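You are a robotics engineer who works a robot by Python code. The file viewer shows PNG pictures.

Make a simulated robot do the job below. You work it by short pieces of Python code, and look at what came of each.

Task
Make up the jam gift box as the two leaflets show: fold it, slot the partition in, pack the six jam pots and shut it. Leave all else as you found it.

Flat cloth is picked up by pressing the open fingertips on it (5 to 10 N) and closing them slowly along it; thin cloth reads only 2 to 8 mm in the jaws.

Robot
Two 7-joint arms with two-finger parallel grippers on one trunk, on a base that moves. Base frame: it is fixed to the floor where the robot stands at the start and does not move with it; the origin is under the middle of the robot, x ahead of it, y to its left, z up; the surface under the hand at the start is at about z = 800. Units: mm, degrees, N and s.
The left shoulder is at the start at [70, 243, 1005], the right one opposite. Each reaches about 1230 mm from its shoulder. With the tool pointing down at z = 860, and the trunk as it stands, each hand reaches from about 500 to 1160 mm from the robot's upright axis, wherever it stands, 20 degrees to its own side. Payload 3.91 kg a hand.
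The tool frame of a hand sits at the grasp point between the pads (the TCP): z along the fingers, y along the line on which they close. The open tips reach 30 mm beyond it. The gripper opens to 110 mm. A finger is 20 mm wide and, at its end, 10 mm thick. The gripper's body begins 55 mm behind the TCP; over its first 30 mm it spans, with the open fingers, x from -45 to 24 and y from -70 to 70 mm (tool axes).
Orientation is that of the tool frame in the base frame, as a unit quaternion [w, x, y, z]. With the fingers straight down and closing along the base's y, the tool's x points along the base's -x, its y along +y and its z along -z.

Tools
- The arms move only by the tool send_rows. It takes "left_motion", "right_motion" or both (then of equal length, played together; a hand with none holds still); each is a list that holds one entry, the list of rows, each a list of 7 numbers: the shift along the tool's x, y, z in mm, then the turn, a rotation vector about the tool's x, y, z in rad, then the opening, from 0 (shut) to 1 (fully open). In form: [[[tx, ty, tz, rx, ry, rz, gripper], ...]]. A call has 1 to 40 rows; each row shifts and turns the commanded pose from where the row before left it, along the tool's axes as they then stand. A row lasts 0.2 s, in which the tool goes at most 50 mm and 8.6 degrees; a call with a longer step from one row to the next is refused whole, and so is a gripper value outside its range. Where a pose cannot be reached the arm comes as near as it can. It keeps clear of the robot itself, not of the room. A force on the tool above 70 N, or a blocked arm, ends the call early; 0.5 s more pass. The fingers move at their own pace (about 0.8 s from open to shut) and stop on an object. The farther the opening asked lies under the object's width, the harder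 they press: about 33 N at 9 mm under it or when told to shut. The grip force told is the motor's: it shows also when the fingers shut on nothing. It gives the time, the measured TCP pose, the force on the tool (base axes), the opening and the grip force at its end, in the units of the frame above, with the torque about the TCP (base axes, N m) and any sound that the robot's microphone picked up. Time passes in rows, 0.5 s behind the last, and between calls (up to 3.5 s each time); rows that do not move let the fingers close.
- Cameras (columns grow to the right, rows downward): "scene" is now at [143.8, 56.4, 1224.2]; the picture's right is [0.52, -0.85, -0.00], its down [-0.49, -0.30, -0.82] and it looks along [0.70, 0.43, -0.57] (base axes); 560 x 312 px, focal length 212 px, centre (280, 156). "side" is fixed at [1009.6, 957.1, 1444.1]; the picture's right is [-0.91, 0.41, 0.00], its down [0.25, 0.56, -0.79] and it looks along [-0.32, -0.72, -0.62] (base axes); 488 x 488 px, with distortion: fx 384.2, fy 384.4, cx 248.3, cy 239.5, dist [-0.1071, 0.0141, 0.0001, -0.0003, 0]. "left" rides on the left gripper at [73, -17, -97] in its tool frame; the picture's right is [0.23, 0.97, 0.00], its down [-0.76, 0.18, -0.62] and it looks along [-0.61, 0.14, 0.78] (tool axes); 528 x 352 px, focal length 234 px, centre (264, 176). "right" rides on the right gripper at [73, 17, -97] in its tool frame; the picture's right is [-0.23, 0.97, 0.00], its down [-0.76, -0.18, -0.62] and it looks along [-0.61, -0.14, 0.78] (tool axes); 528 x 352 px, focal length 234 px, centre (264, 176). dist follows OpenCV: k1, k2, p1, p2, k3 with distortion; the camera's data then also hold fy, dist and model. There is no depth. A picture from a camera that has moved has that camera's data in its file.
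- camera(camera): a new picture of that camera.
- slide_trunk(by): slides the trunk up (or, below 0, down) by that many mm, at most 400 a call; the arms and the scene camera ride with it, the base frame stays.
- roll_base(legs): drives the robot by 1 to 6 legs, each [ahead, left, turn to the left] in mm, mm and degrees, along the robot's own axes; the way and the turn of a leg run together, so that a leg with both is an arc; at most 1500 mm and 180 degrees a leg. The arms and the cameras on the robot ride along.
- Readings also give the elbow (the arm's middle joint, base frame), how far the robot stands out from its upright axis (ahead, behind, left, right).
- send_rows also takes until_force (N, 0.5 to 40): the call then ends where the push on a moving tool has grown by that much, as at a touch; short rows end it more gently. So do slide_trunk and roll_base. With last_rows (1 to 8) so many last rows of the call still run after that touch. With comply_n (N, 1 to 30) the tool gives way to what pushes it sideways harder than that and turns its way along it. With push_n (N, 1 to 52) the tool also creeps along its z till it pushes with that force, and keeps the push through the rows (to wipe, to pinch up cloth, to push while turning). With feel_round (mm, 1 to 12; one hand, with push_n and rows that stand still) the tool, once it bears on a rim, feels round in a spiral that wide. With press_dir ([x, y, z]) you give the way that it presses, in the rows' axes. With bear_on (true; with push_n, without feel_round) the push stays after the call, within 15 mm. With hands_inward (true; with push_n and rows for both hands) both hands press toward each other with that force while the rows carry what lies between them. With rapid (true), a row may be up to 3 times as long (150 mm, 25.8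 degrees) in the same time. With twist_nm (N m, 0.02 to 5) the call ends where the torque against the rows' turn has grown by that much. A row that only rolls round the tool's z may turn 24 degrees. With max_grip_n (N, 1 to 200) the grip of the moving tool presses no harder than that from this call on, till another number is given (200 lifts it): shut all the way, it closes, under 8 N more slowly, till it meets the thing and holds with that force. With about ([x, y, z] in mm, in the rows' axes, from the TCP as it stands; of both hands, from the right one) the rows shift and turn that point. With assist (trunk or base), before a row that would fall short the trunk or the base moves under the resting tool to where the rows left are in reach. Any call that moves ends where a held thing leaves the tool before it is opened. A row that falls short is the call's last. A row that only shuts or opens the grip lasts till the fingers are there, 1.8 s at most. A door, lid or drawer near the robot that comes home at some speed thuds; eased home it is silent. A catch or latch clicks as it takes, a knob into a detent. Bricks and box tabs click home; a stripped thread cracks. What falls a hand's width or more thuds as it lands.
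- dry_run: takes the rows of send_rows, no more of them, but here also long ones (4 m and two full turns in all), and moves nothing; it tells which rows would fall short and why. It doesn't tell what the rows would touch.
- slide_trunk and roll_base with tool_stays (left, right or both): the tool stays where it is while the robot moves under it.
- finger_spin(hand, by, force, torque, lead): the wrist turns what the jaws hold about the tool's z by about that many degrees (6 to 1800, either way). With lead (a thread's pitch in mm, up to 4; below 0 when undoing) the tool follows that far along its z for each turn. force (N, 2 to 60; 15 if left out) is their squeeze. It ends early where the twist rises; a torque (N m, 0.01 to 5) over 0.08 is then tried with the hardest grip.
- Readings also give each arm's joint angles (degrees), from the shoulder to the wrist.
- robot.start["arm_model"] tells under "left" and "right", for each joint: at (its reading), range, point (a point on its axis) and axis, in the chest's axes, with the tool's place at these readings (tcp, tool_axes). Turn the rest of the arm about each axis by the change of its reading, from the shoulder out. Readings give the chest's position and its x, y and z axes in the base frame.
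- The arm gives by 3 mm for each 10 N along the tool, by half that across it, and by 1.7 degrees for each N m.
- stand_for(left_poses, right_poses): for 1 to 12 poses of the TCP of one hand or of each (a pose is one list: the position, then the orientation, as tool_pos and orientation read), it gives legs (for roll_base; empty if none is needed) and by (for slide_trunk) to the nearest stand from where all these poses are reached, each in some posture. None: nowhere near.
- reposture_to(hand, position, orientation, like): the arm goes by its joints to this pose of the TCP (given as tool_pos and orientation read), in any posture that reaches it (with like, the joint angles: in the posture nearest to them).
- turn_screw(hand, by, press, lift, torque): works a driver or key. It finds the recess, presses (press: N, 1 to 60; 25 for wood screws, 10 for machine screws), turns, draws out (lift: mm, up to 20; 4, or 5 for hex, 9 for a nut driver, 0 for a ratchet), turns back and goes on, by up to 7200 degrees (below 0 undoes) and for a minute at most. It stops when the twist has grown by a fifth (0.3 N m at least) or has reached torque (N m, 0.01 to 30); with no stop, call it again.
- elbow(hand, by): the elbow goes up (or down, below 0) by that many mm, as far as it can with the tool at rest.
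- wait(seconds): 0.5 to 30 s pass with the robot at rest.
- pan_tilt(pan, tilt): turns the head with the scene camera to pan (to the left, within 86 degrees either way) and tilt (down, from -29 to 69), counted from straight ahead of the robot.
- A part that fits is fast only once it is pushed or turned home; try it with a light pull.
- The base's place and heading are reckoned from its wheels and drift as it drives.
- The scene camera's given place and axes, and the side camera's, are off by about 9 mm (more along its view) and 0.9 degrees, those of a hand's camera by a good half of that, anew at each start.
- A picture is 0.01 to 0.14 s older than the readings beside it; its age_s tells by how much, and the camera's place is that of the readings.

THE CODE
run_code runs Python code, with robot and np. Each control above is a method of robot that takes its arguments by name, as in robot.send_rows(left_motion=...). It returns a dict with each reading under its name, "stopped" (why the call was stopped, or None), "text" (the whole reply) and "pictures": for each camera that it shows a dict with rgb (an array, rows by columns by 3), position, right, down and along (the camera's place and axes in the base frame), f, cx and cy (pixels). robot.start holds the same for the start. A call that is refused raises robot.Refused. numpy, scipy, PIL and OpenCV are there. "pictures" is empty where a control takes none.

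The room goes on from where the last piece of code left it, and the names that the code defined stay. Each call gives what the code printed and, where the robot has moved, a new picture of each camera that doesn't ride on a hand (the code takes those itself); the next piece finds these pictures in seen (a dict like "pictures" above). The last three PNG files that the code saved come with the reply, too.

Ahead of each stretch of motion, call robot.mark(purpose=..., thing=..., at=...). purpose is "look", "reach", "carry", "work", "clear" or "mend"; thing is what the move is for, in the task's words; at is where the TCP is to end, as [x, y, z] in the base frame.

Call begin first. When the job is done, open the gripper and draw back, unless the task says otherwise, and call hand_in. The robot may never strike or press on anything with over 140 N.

Request:
begin()

```text
The code runs in /workdir/runs/start0.
time: 0.0
left_tool_pos: [514.5, 616.1, 1025.6]
left_orientation: [0.001, 0.0, 1.0, 0.0]
left_ft_force: [-0.4, -1.0, -0.4]
left_moment: [0.0, -0.04, 0.02]
left_opening: 110.1
left_gripper_force: 0.1
left_joint angles: [-18.4, 86.9, 46.5, 116.6, 100.2, -116.1, 27.3]
left_elbow: [94.0, 783.4, 992.4]
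right_tool_pos: [697.5, 38.5, 984.1]
right_orientation: [0.0, 0.0, 1.0, -0.001]
right_ft_force: [-0.3, 0.0, -0.2]
right_moment: [-0.01, 0.03, 0.0]
right_opening: 110.3
right_gripper_force: 0.1
right_joint angles: [88.2, 23.1, -68.4, 104.1, -86.8, 110.4, -98.8]
right_elbow: [579.5, -422.0, 999.6]
trunk travel left (down, up): [-450.0, 490.0]
robot x, y, heading: [-3.6, 1.4, -0.2]
stands out: [748.0, 270.0, 869.0, 504.0]
chest position: [7.1, 4.6, 1004.9]
chest axes: [[1.0, 0.0, -0.0078], [0.0, 1.0, -0.004], [0.0078, 0.004, 1.0]]
head pan, tilt: [31.4, 34.5]
at 0 s; pictures: scene, side
```

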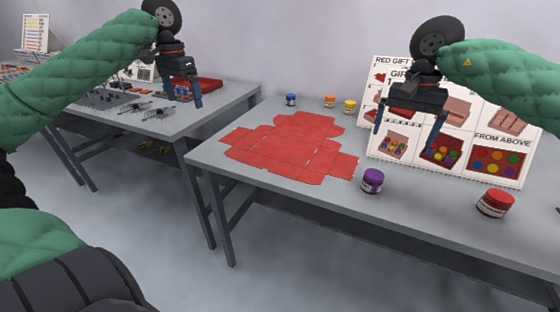

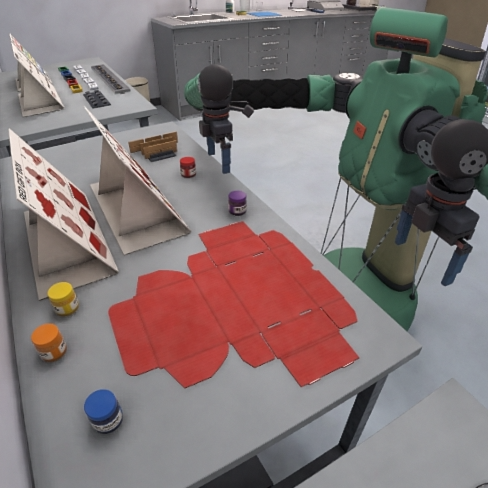

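```python
from PIL import Image
import os, json
print(robot.start.keys())
print(robot.start['arm_model'])
def save(p, name, s=1):
    im=Image.fromarray(p['rgb'])
    if s!=1: im=im.resize((int(im.width*s),int(im.height*s)),Image.LANCZOS)
    im.save(name)
P={}
for c in ['scene','side','left','right']:
    r=robot.camera(camera=c)
    P[c]=r['pictures'][c]
    print(c,{k:v for k,v in P[c].items() if k!='rgb'})
save(P['scene'],'scene.png',3)
save(P['left'],'left.png',2)
save(P['right'],'right.png',2)
```

```text
dict_keys(['stopped', 'text', 'time', 'left_tool_pos', 'left_orientation', 'left_ft_force', 'left_moment', 'left_opening', 'left_gripper_force', 'left_joint angles', 'left_elbow', 'right_tool_pos', 'right_orientation', 'right_ft_force', 'right_moment', 'right_opening', 'right_gripper_force', 'right_joint angles', 'right_elbow', 'trunk travel left (down, up)', 'robot x, y, heading', 'stands out', 'chest position', 'chest axes', 'head pan, tilt', 'pictures', 'arm_model'])
{'left': {'at': [-18.36, 86.92, 46.49, 116.65, 100.2, -116.05, 27.26], 'range': [[-66.0, 170.0], [-23.0, 147.0], [-147.0, 147.0], [2.0, 144.0], [-164.0, 164.0], [-115.0, 115.0], [-172.0, 172.0]], 'point': [[62.2, 151.9, 1.8], [62.2, 238.5, 2.2], [59.5, 400.5, -5.5], [85.8, 780.0, -5.6], [226.4, 747.5, 72.3], [495.3, 606.7, 224.3], [496.1, 607.1, 169.3]], 'axis': [[0.0, -1.0, -0.004], [0.9515, 0.0013, -0.3077], [0.0166, -0.9988, 0.0471], [0.4785, -0.0335, -0.8775], [-0.7921, 0.4148, -0.4478], [-0.4577, -0.889, -0.0138], [-0.0149, -0.0079, 0.9999]], 'slides': [False, False, False, False, False, False, False], 'tcp': [498.1, 608.2, 34.3], 'tool_axes': [[-0.9999, -0.0001, -0.0149], [-0.0002, 1.0, 0.0079], [0.0149, 0.0079, -0.9999]]}, 'right': {'at': [88.16, 23.06, -68.39, 104.11, -86.82, 110.44, -98.76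], 'range': [[-66.0, 170.0], [-23.0, 147.0], [-147.0, 147.0], [2.0, 144.0], [-164.0, 164.0], [-115.0, 115.0], [-172.0, 172.0]], 'point': [[62.2, -159.9, 0.6], [62.2, -246.5, 0.2], [211.4, -310.0, -3.6], [573.5, -426.5, 0.8], [632.0, -285.4, 60.3], [678.7, 28.2, 181.7], [679.5, 28.6, 126.7]], 'axis': [[0.0, -1.0, -0.004], [-0.0243, 0.004, -0.9997], [0.9198, -0.3916, -0.0239], [-0.1216, -0.3425, 0.9316], [0.1375, 0.9237, 0.3576], [-0.9882, 0.1524, -0.0134], [0.0146, 0.0067, -0.9999]], 'slides': [False, False, False, False, False, False, False], 'tcp': [681.4, 29.5, -8.3], 'tool_axes': [[-0.9999, 0.0001, -0.0146], [0.0, 1.0, 0.0067], [0.0146, 0.0067, -0.9999]]}}
scene {'position': array([ 143.8,   56.4, 1224.2]), 'right': array([ 5.212e-01, -8.535e-01, -6.000e-04]), 'down': array([-0.4896, -0.2984, -0.8193]), 'along': array([ 0.699 ,  0.4273, -0.5734]), 'f': 212.3, 'cx': 280.0, 'cy': 156.0, 'age_s': 0.033}
side {'position': array([1009.6,  957.1, 1444.1]), 'right': array([-0.9136,  0.4065,  0.    ]), 'down': array([ 0.2514,  0.565 , -0.7858]), 'along': array([-0.3195, -0.718 , -0.6184]), 'f': 384.2, 'cx': 248.3, 'cy': 239.5, 'fy': 384.4, 'dist': array([-1.071e-01,  1.410e-02,  1.000e-04, -3.000e-04,  0.000e+00]), 'model': 'radial', 'age_s': 0.077}
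left {'position': array([ 440.3,  600.1, 1121.6]), 'right': array([-2.275e-01,  9.738e-01,  3.000e-04]), 'down': array([0.7614, 0.1778, 0.6234]), 'along': array([ 0.6071,  0.142 , -0.7819]), 'f': 234.5, 'cx': 264.0, 'cy': 176.0, 'age_s': 0.018}
right {'position': array([ 624.2,   55.5, 1081.4]), 'right': array([ 2.262e-01,  9.740e-01, -9.000e-04]), 'down': array([ 0.7621, -0.1765,  0.623 ]), 'along': array([ 0.6066, -0.1416, -0.7823]), 'f': 234.5, 'cx': 264.0, 'cy': 176.0, 'age_s': 0.03}
at 0 s; pictures: scene.png, left.png, right.png
```

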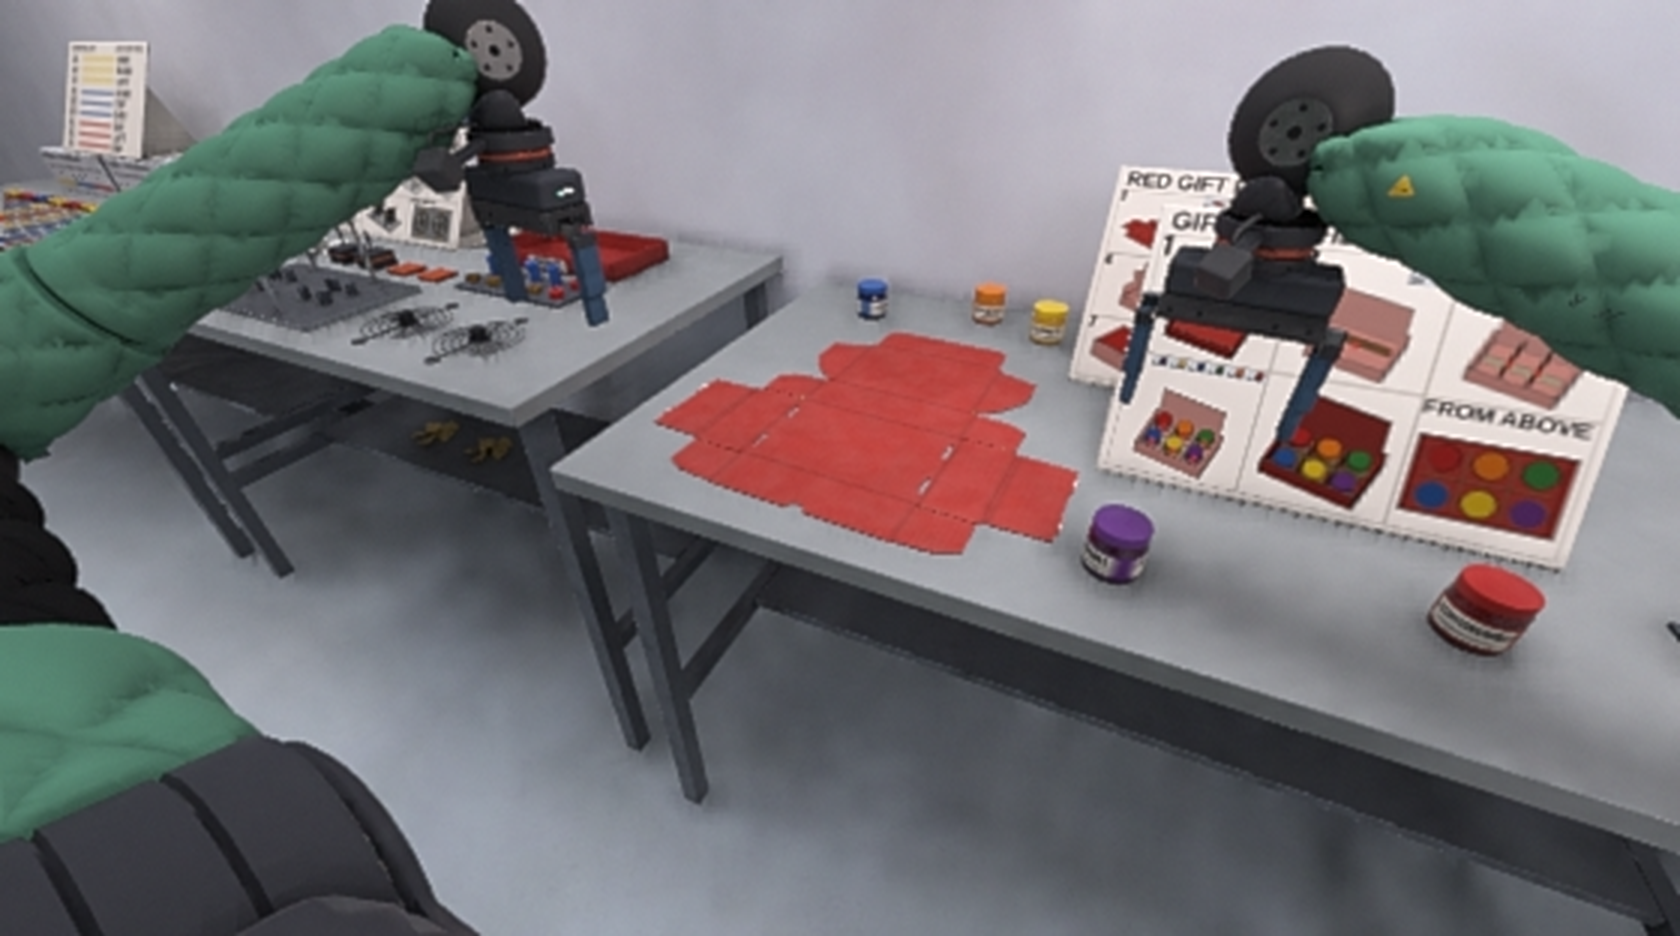

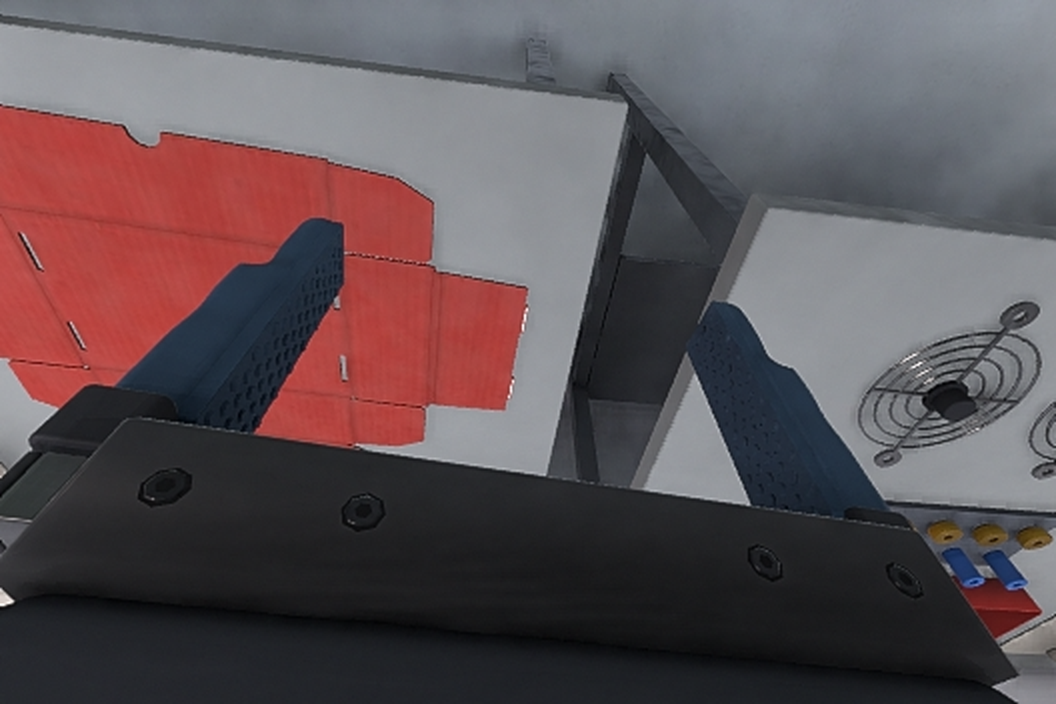

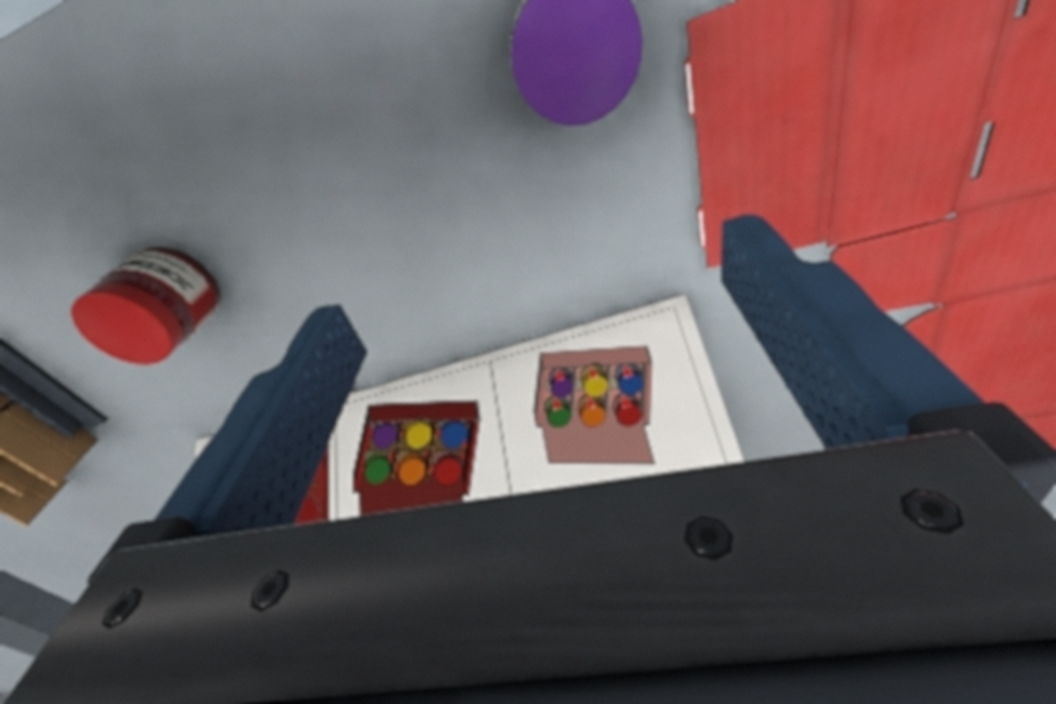

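```python
save(P['side'],'side.png',3)
def crop(p,box,name,s=5):
    im=Image.fromarray(p['rgb']).crop(box)
    im=im.resize((int(im.width*s),int(im.height*s)),Image.BICUBIC); im.save(name)
crop(P['side'],(0,100,260,310),'c1.png',5)
crop(P['scene'],(340,40,560,200),'c2.png',6)
```

```text
at 0 s; pictures: side.png, c1.png, c2.png
```

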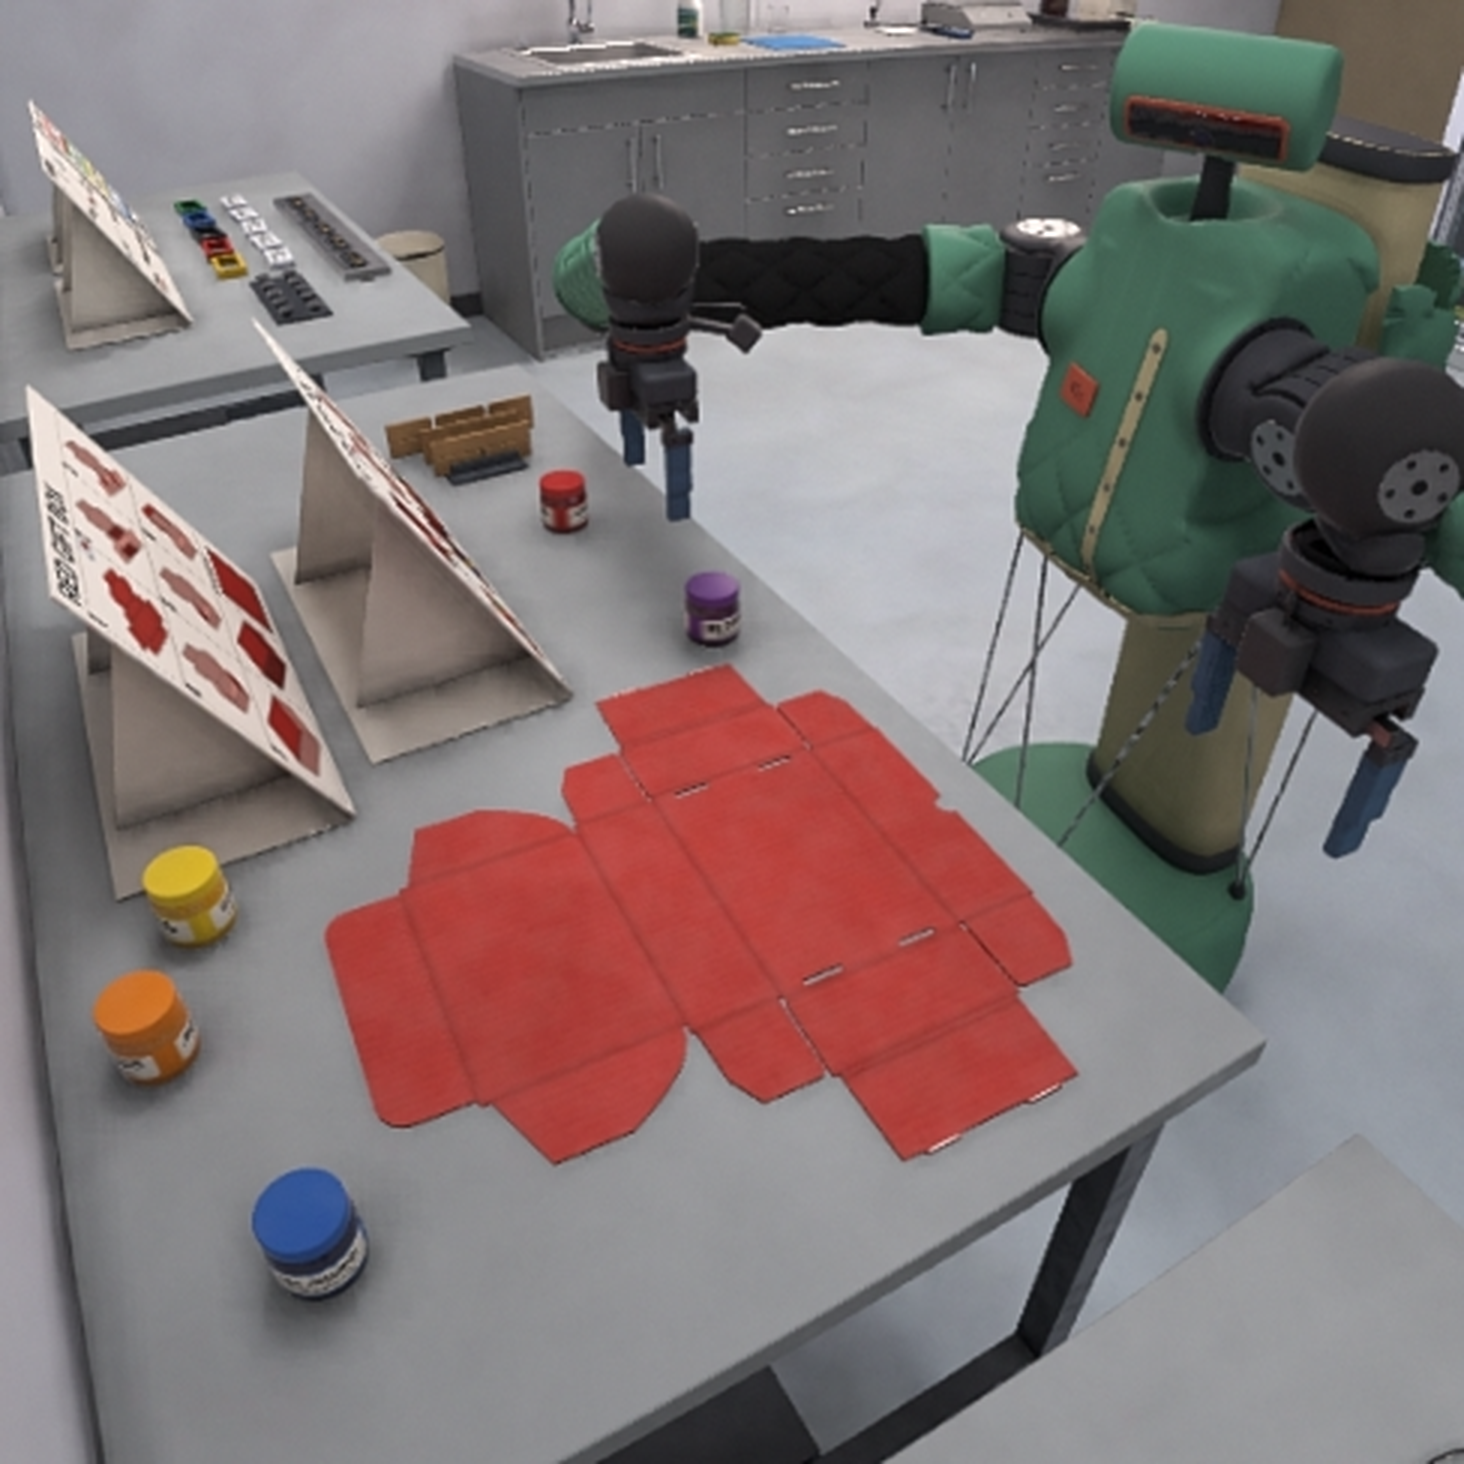

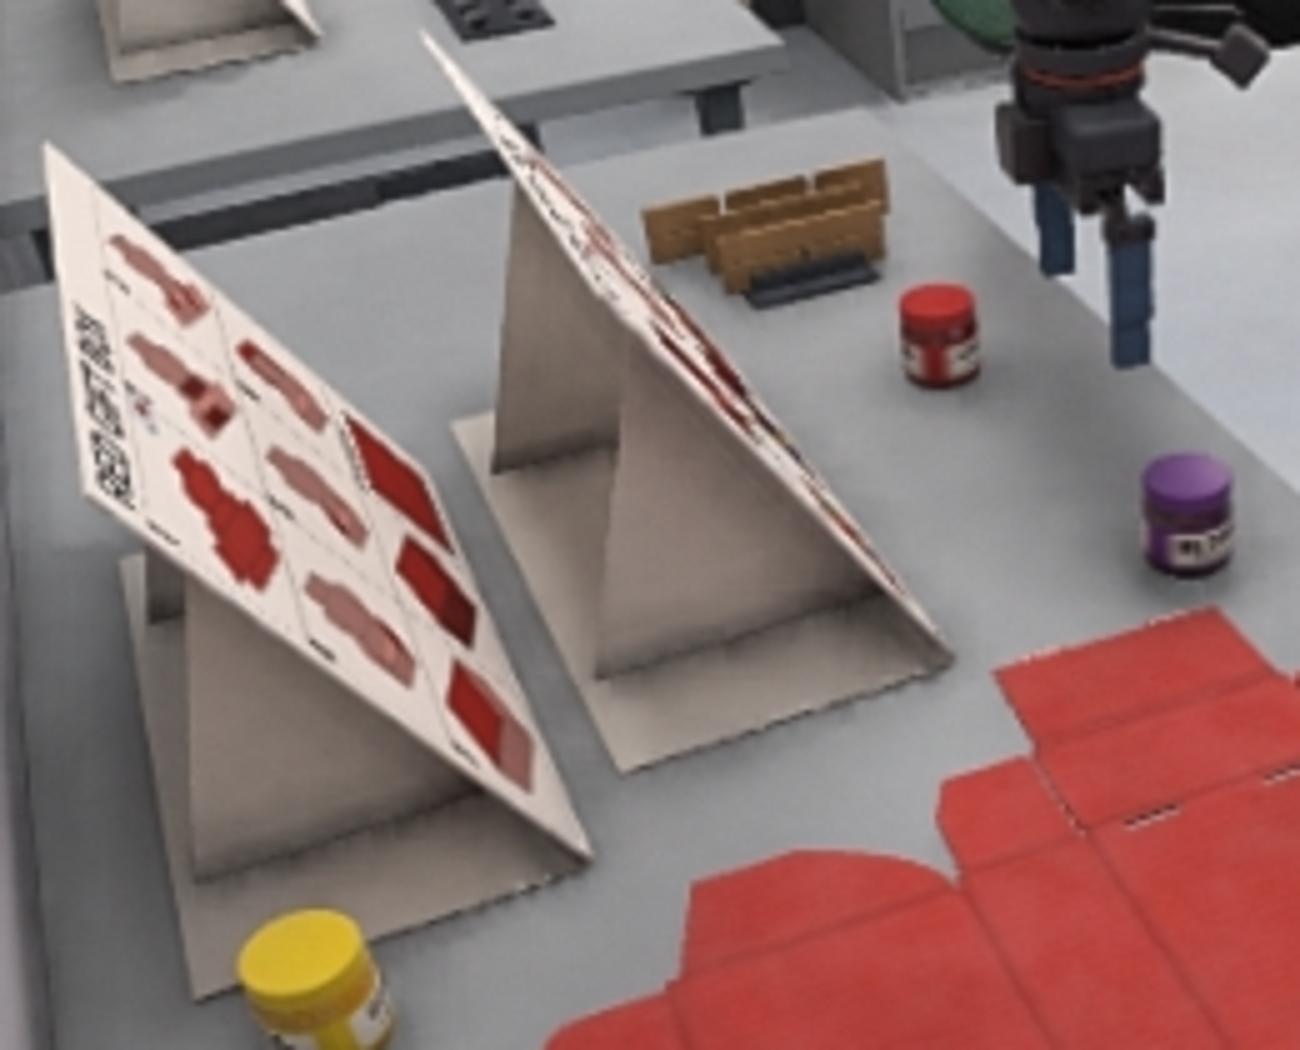

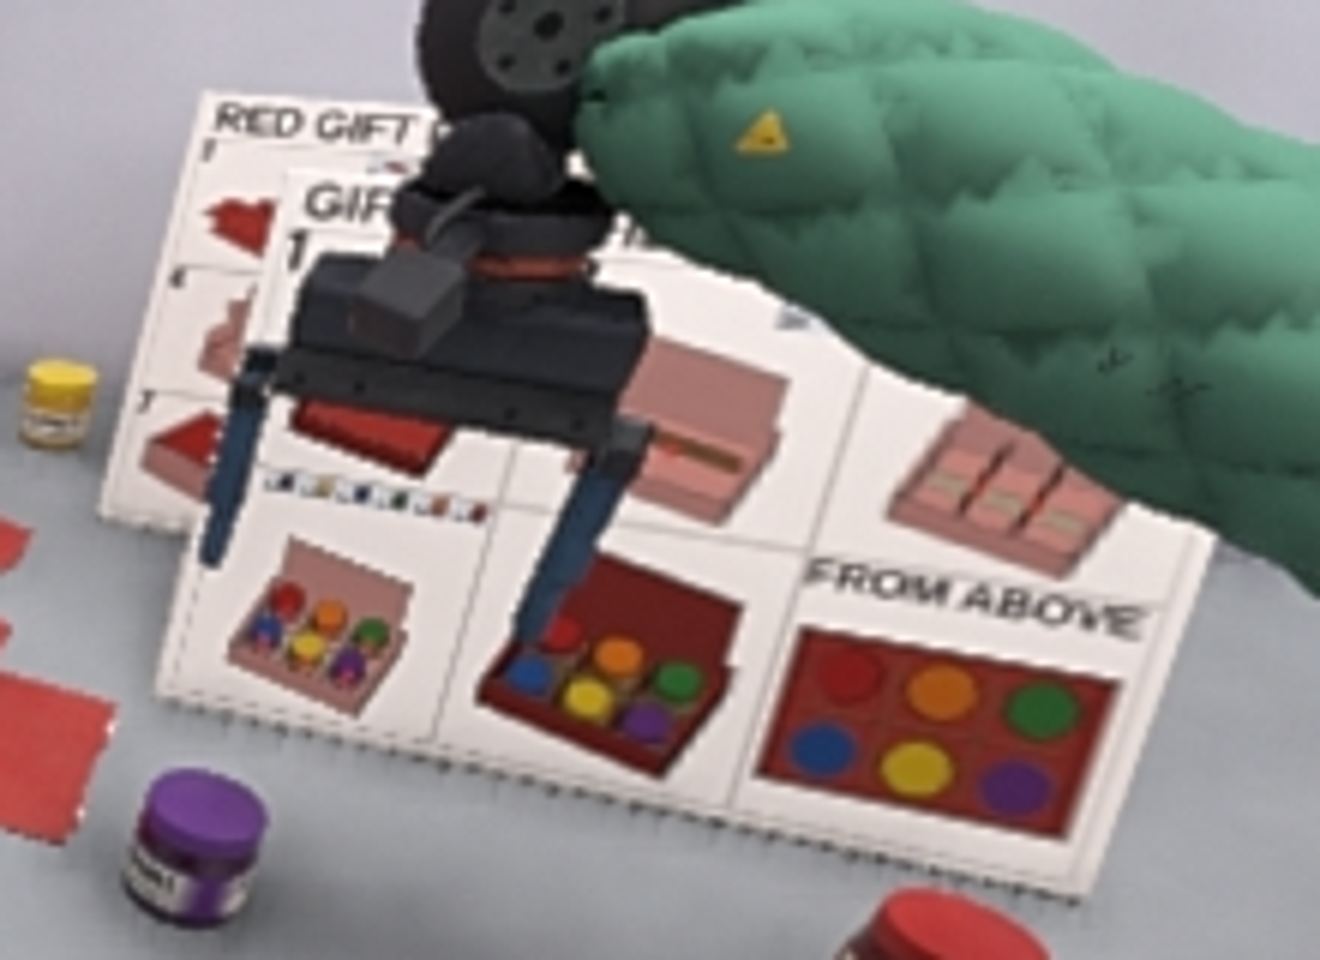

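```python
import cv2
from scipy.spatial.transform import Rotation as Rot, Slerp
def proj(p,X):
    X=np.asarray(X,float); d=X-p['position']
    x=d@p['right']; y=d@p['down']; z=d@p['along']
    x=x/z; y=y/z
    if 'dist' in p:
        k1,k2,p1,p2,k3=p['dist']; r2=x*x+y*y
        f=1+k1*r2+k2*r2**2+k3*r2**3
        x,y=x*f+2*p1*x*y+p2*(r2+2*x*x), y*f+p1*(r2+2*y*y)+2*p2*x*y
    u=p['f']*x+p['cx']; v=p.get('fy',p['f'])*y+p['cy']
    u=np.where(z>1,u,-1e4); v=np.where(z>1,v,-1e4)
    return np.stack([u,v],-1)
def ray(p,uv):
    u,v=uv
    x=(u-p['cx'])/p['f']; y=(v-p['cy'])/p.get('fy',p['f'])
    if 'dist' in p:
        K=np.array([[p['f'],0,p['cx']],[0,p['fy'],p['cy']],[0,0,1]])
        x,y=cv2.undistortPoints(np.array([[[u,v]]],float),K,np.array(p['dist']))[0,0]
    d=p['along']+x*p['right']+y*p['down']
    return d/np.linalg.norm(d)
def onz(p,uv,z=800):
    d=ray(p,uv); t=(z-p['position'][2])/d[2]
    return p['position']+t*d
def tri(obs):
    A=np.zeros((3,3)); b=np.zeros(3)
    for p,uv in obs:
        d=ray(p,uv); M=np.eye(3)-np.outer(d,d); A+=M; b+=M@p['position']
    X=np.linalg.solve(A,b)
    return X,[np.round(proj(p,X)-np.array(uv),1) for p,uv in obs]
def warp(p,O,U,V,w,h,s=1):
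    a,b=np.meshgrid(np.arange(int(w*s))/s,np.arange(int(h*s))/s)
    X=np.array(O,float)+a[...,None]*np.array(U,float)+b[...,None]*np.array(V,float)
    uv=proj(p,X).astype(np.float32)-0.5
    return cv2.remap(p['rgb'],uv[...,0],uv[...,1],cv2.INTER_CUBIC)
def ortho(p,x0,x1,y0,y1,z=800,s=1.5,grid=50,name=None):
    # up = +x, left = +y
    im=warp(p,[x1,y1,z],[0,-1,0],[-1,0,0],y1-y0,x1-x0,s).copy()
    if grid:
        for x in range(int(np.ceil(x0/grid))*grid,int(x1)+1,grid):
            r=int((x1-x)*s); cv2.line(im,(0,r),(14,r),(255,255,0),1); cv2.putText(im,str(x),(16,r+4),0,0.4,(255,255,0),1)
            for y in range(int(np.ceil(y0/grid))*grid,int(y1)+1,grid):
                c=int((y1-y)*s); cv2.drawMarker(im,(c,r),(0,255,255),0,5,1)
        for y in range(int(np.ceil(y0/grid))*grid,int(y1)+1,grid):
            c=int((y1-y)*s); cv2.putText(im,str(y),(c-12,12),0,0.4,(255,255,0),1)
    if name: Image.fromarray(im).save(name)
    return im
ortho(P['side'],400,1200,-600,650,s=1.2,name='o1.png')
ortho(P['scene'],400,1200,-600,650,s=1.2,name='o2.png')
ortho(P['left'],400,900,100,650,s=2,name='o3.png');
```

```text
at 0 s; pictures: o1.png, o2.png, o3.png
```

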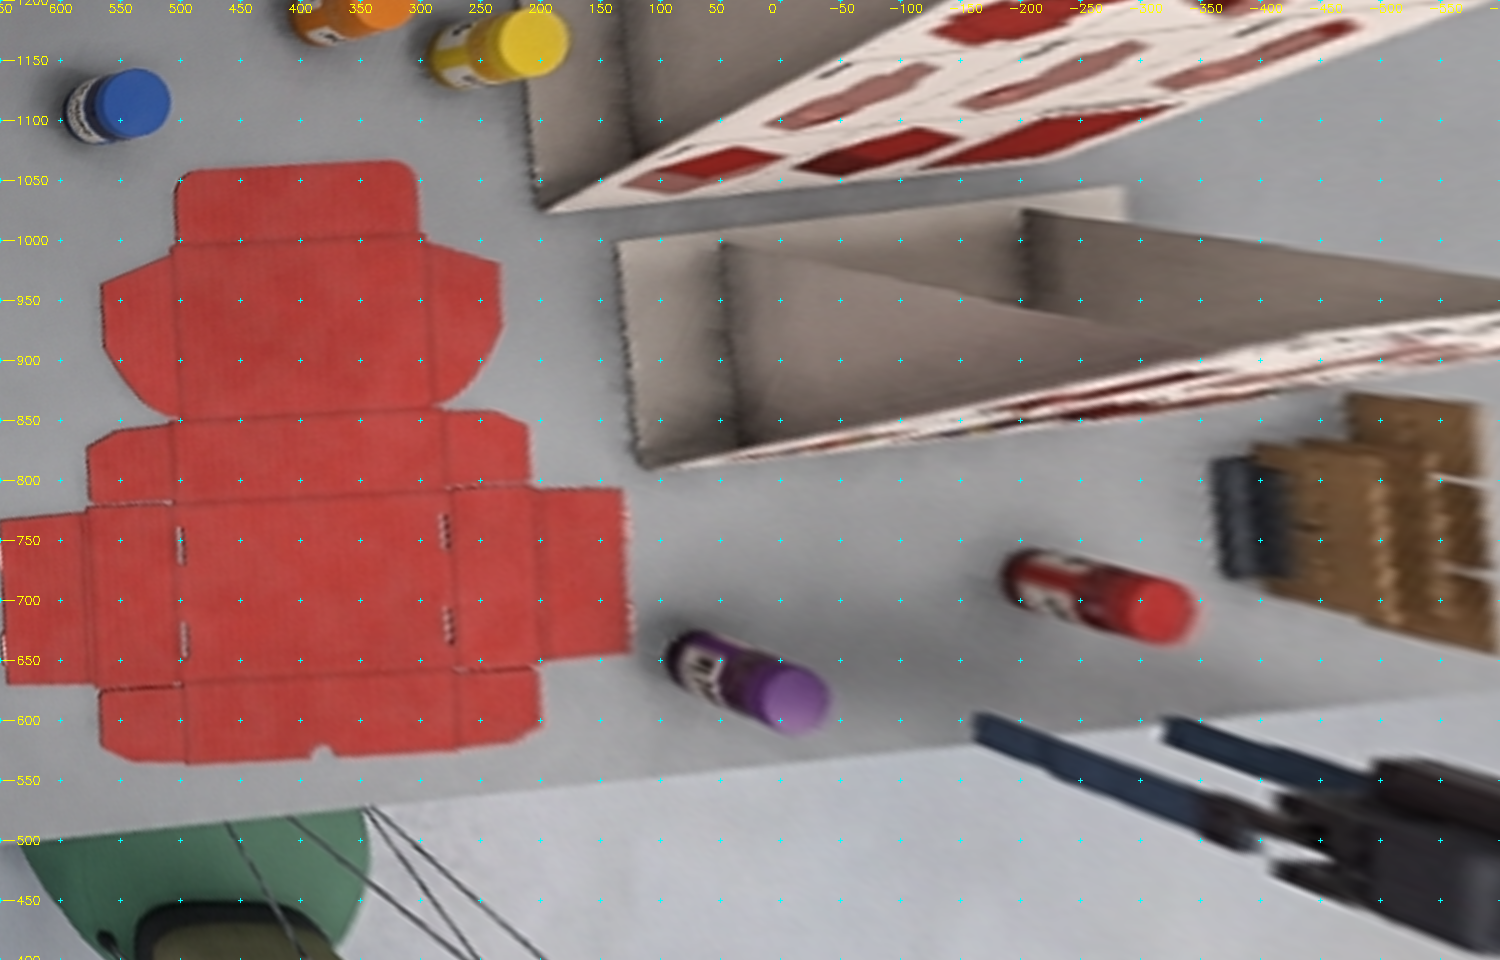

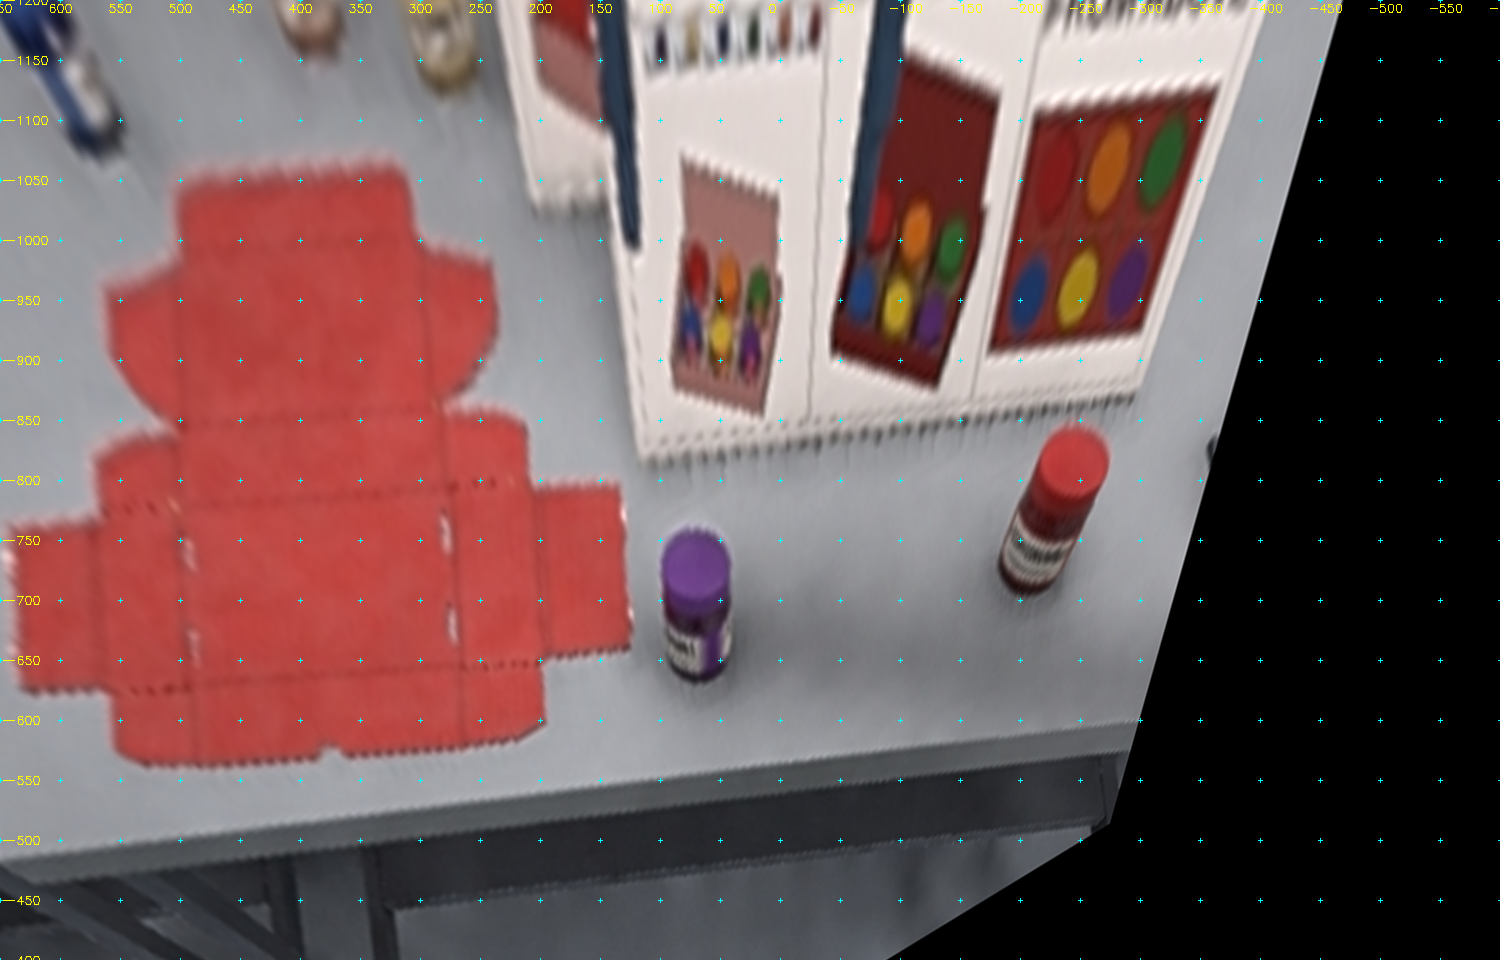

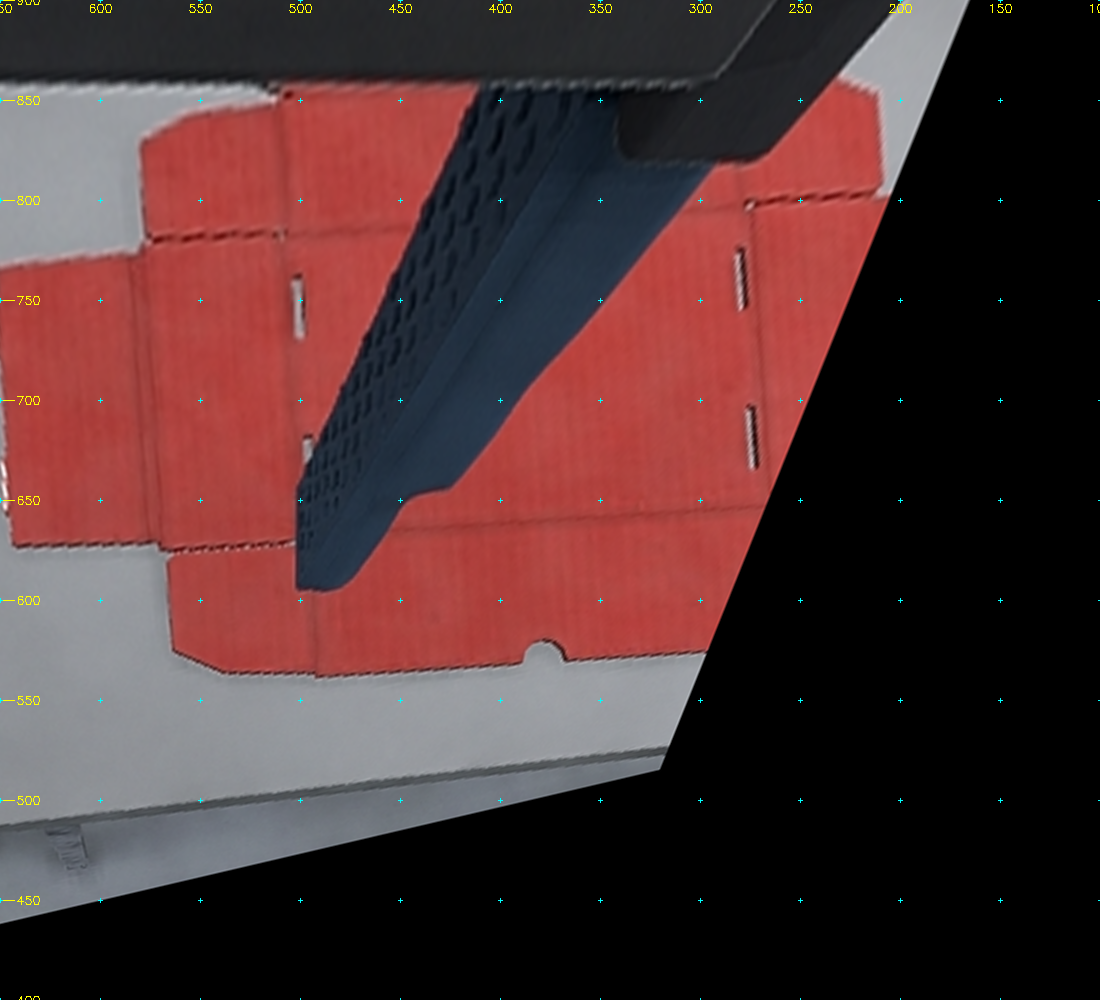

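```python
TL,e=tri([(P['scene'],(340+203/6,40+90/6)),(P['side'],(86/5,100+492/5))]);print(TL,e)
BL,e=tri([(P['scene'],(340+100/6,40+518/6)),(P['side'],(592/5,100+857/5))]);print(BL,e)
BL2=onz(P['side'],(592/5,100+857/5),801); BR2=onz(P['side'],(428/5,100+468/5),801); print(BL2,BR2,np.linalg.norm(BL2-BR2))
# homography from 4 corners after undistortion
def undist(p,uv):
    d=ray(p,uv); return np.array([d@p['right']/(d@p['along']),d@p['down']/(d@p['along'])])
def quadwarp(p,corners,w,h):
    src=np.float32([undist(p,c) for c in corners]); dst=np.float32([[0,0],[w,0],[w,h],[0,h]])
    H=cv2.getPerspectiveTransform(dst,src)
    a,b=np.meshgrid(np.arange(w),np.arange(h)); q=np.stack([a,b,np.ones_like(a)],-1)@H.T
    x=q[...,0]/q[...,2]; y=q[...,1]/q[...,2]
    X=p['position']+100*(p['along']+x[...,None]*p['right']+y[...,None]*p['down'])
    uv=proj(p,X).astype(np.float32)-0.5
    return cv2.remap(p['rgb'],uv[...,0],uv[...,1],cv2.INTER_CUBIC)
im=quadwarp(P['side'],[(86/5,100+492/5),(46/5,100+143/5),(428/5,100+468/5),(592/5,100+857/5)],1260,900)
Image.fromarray(im).save('l1.png')
```

```text
[1168.56402981  224.27157184 1065.04396881] [array([ 0.6, -0.7]), array([0.9, 1.5])]
[1022.24505297  202.82785171  804.04396726] [array([ 0.4, -0.3]), array([0.6, 0.6])]
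[1023.24282099  196.29462421  801.        ] [1064.84787275 -227.65238389  801.        ] 425.98362176705393
at 0 s; pictures: l1.png
```

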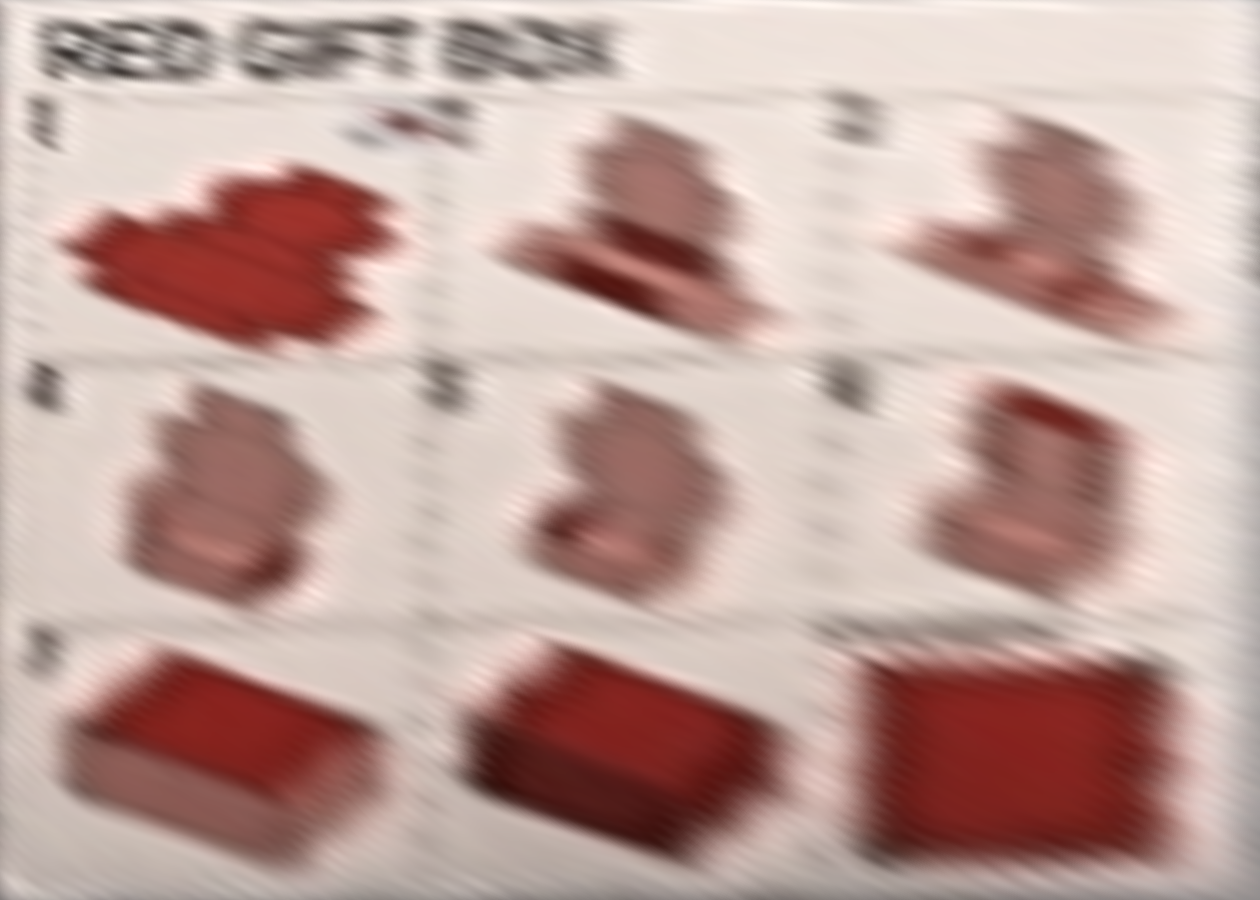

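```python
robot.mark(purpose="look",thing="partition strips and the green jam pot",at=[697,38,984])
r=robot.pan_tilt(pan=-25,tilt=33)
print(r['text'])
S1=robot.camera(camera='scene')['pictures']['scene']
save(S1,'scene.png',3)
```

```text
time: 1.7
left_tool_pos: [514.0, 616.2, 1025.7]
left_orientation: [0.0, 0.0, 1.0, -0.001]
left_ft_force: [0.2, 0.6, -0.3]
left_moment: [-0.03, 0.03, -0.01]
left_opening: 110.1
left_gripper_force: 0.2
left_joint angles: [-18.3, 86.9, 46.5, 116.6, 100.3, -116.1, 27.3]
left_elbow: [93.6, 784.3, 993.6]
right_tool_pos: [697.6, 38.2, 984.3]
right_orientation: [0.0, 0.0, 1.0, -0.001]
right_ft_force: [0.7, -0.2, -0.2]
right_moment: [0.01, 0.0, 0.02]
right_opening: 110.3
right_gripper_force: 0.1
right_joint angles: [88.2, 23.1, -68.4, 104.1, -86.8, 110.5, -98.8]
right_elbow: [579.5, -422.0, 999.6]
trunk travel left (down, up): [-450.0, 490.0]
robot x, y, heading: [-3.6, 1.4, -0.2]
stands out: [749.0, 270.0, 869.0, 504.0]
chest position: [7.1, 4.6, 1004.9]
chest axes: [[1.0, 0.0, -0.0078], [0.0, 1.0, -0.0039], [0.0078, 0.0039, 1.0]]
head pan, tilt: [-25.0, 33.1]
at 2 s; pictures: scene, side, scene.png
```

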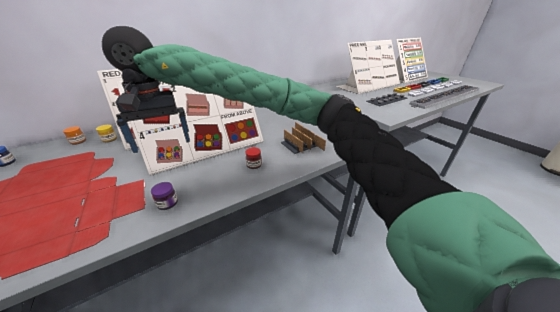

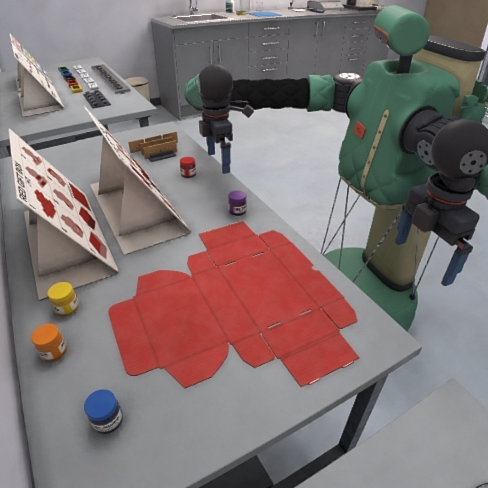

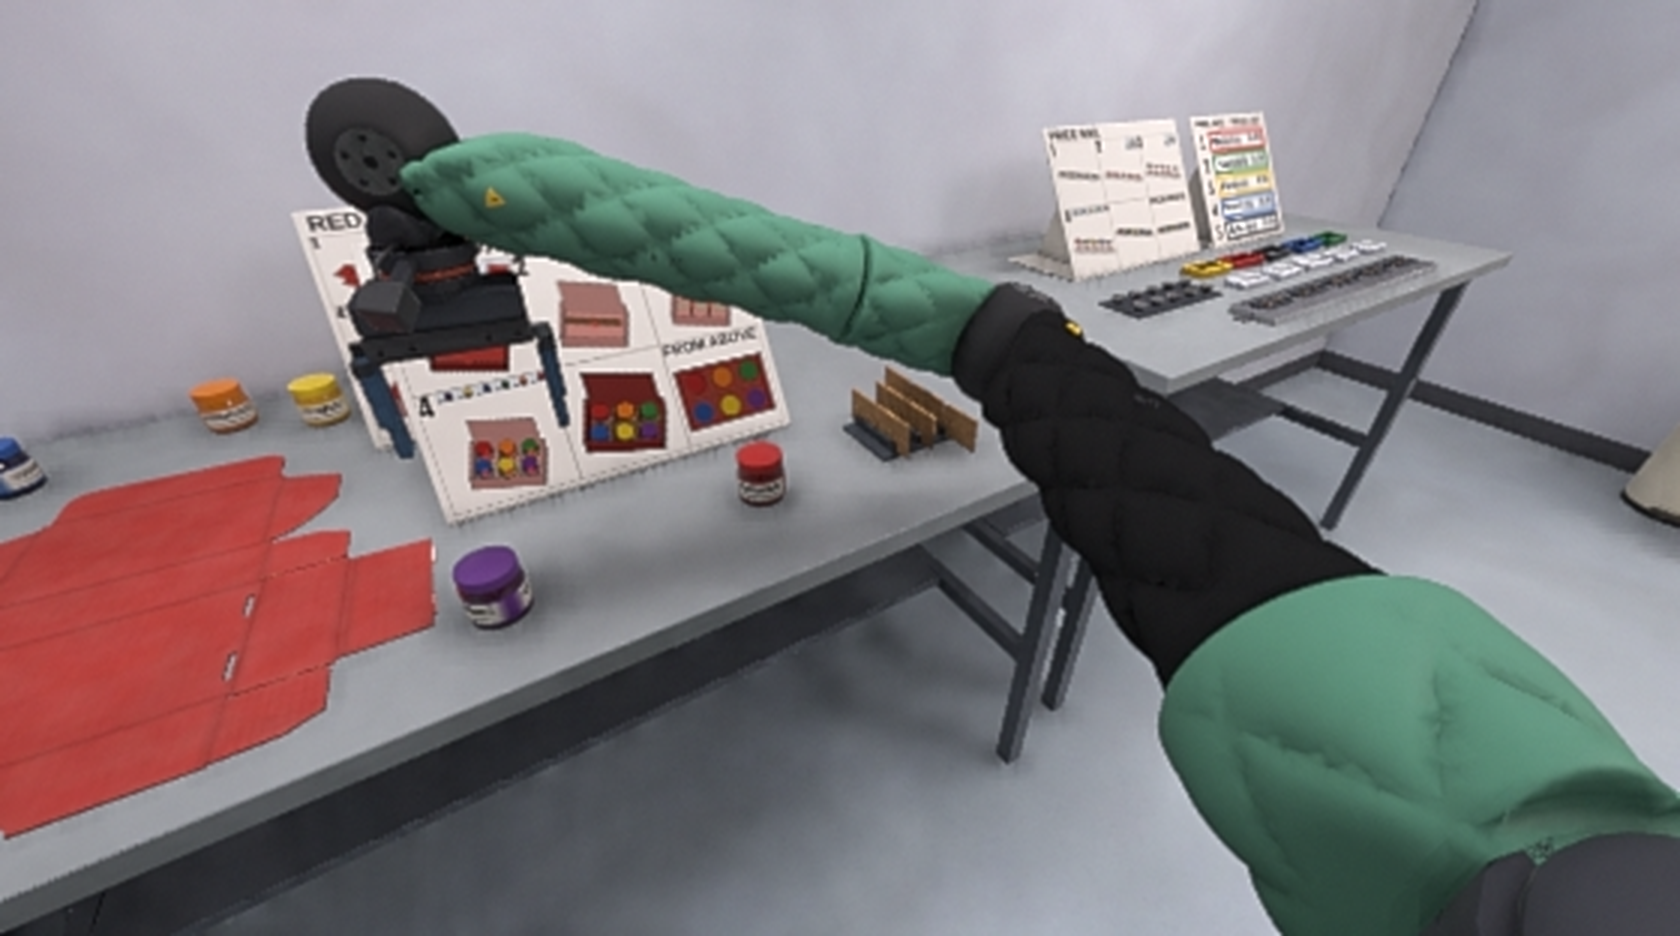

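```python
ortho(P['side'],450,1400,-900,800,s=0.9,name='o1.png',grid=100)
ortho(S1,450,1400,-900,800,s=0.9,name='o2.png',grid=100)
a=ortho(P['side'],540,1090,100,690,s=2.4,grid=0)
Image.fromarray(a).save('o3.png')
```

```text
at 2 s; pictures: o1.png, o2.png, o3.png
```

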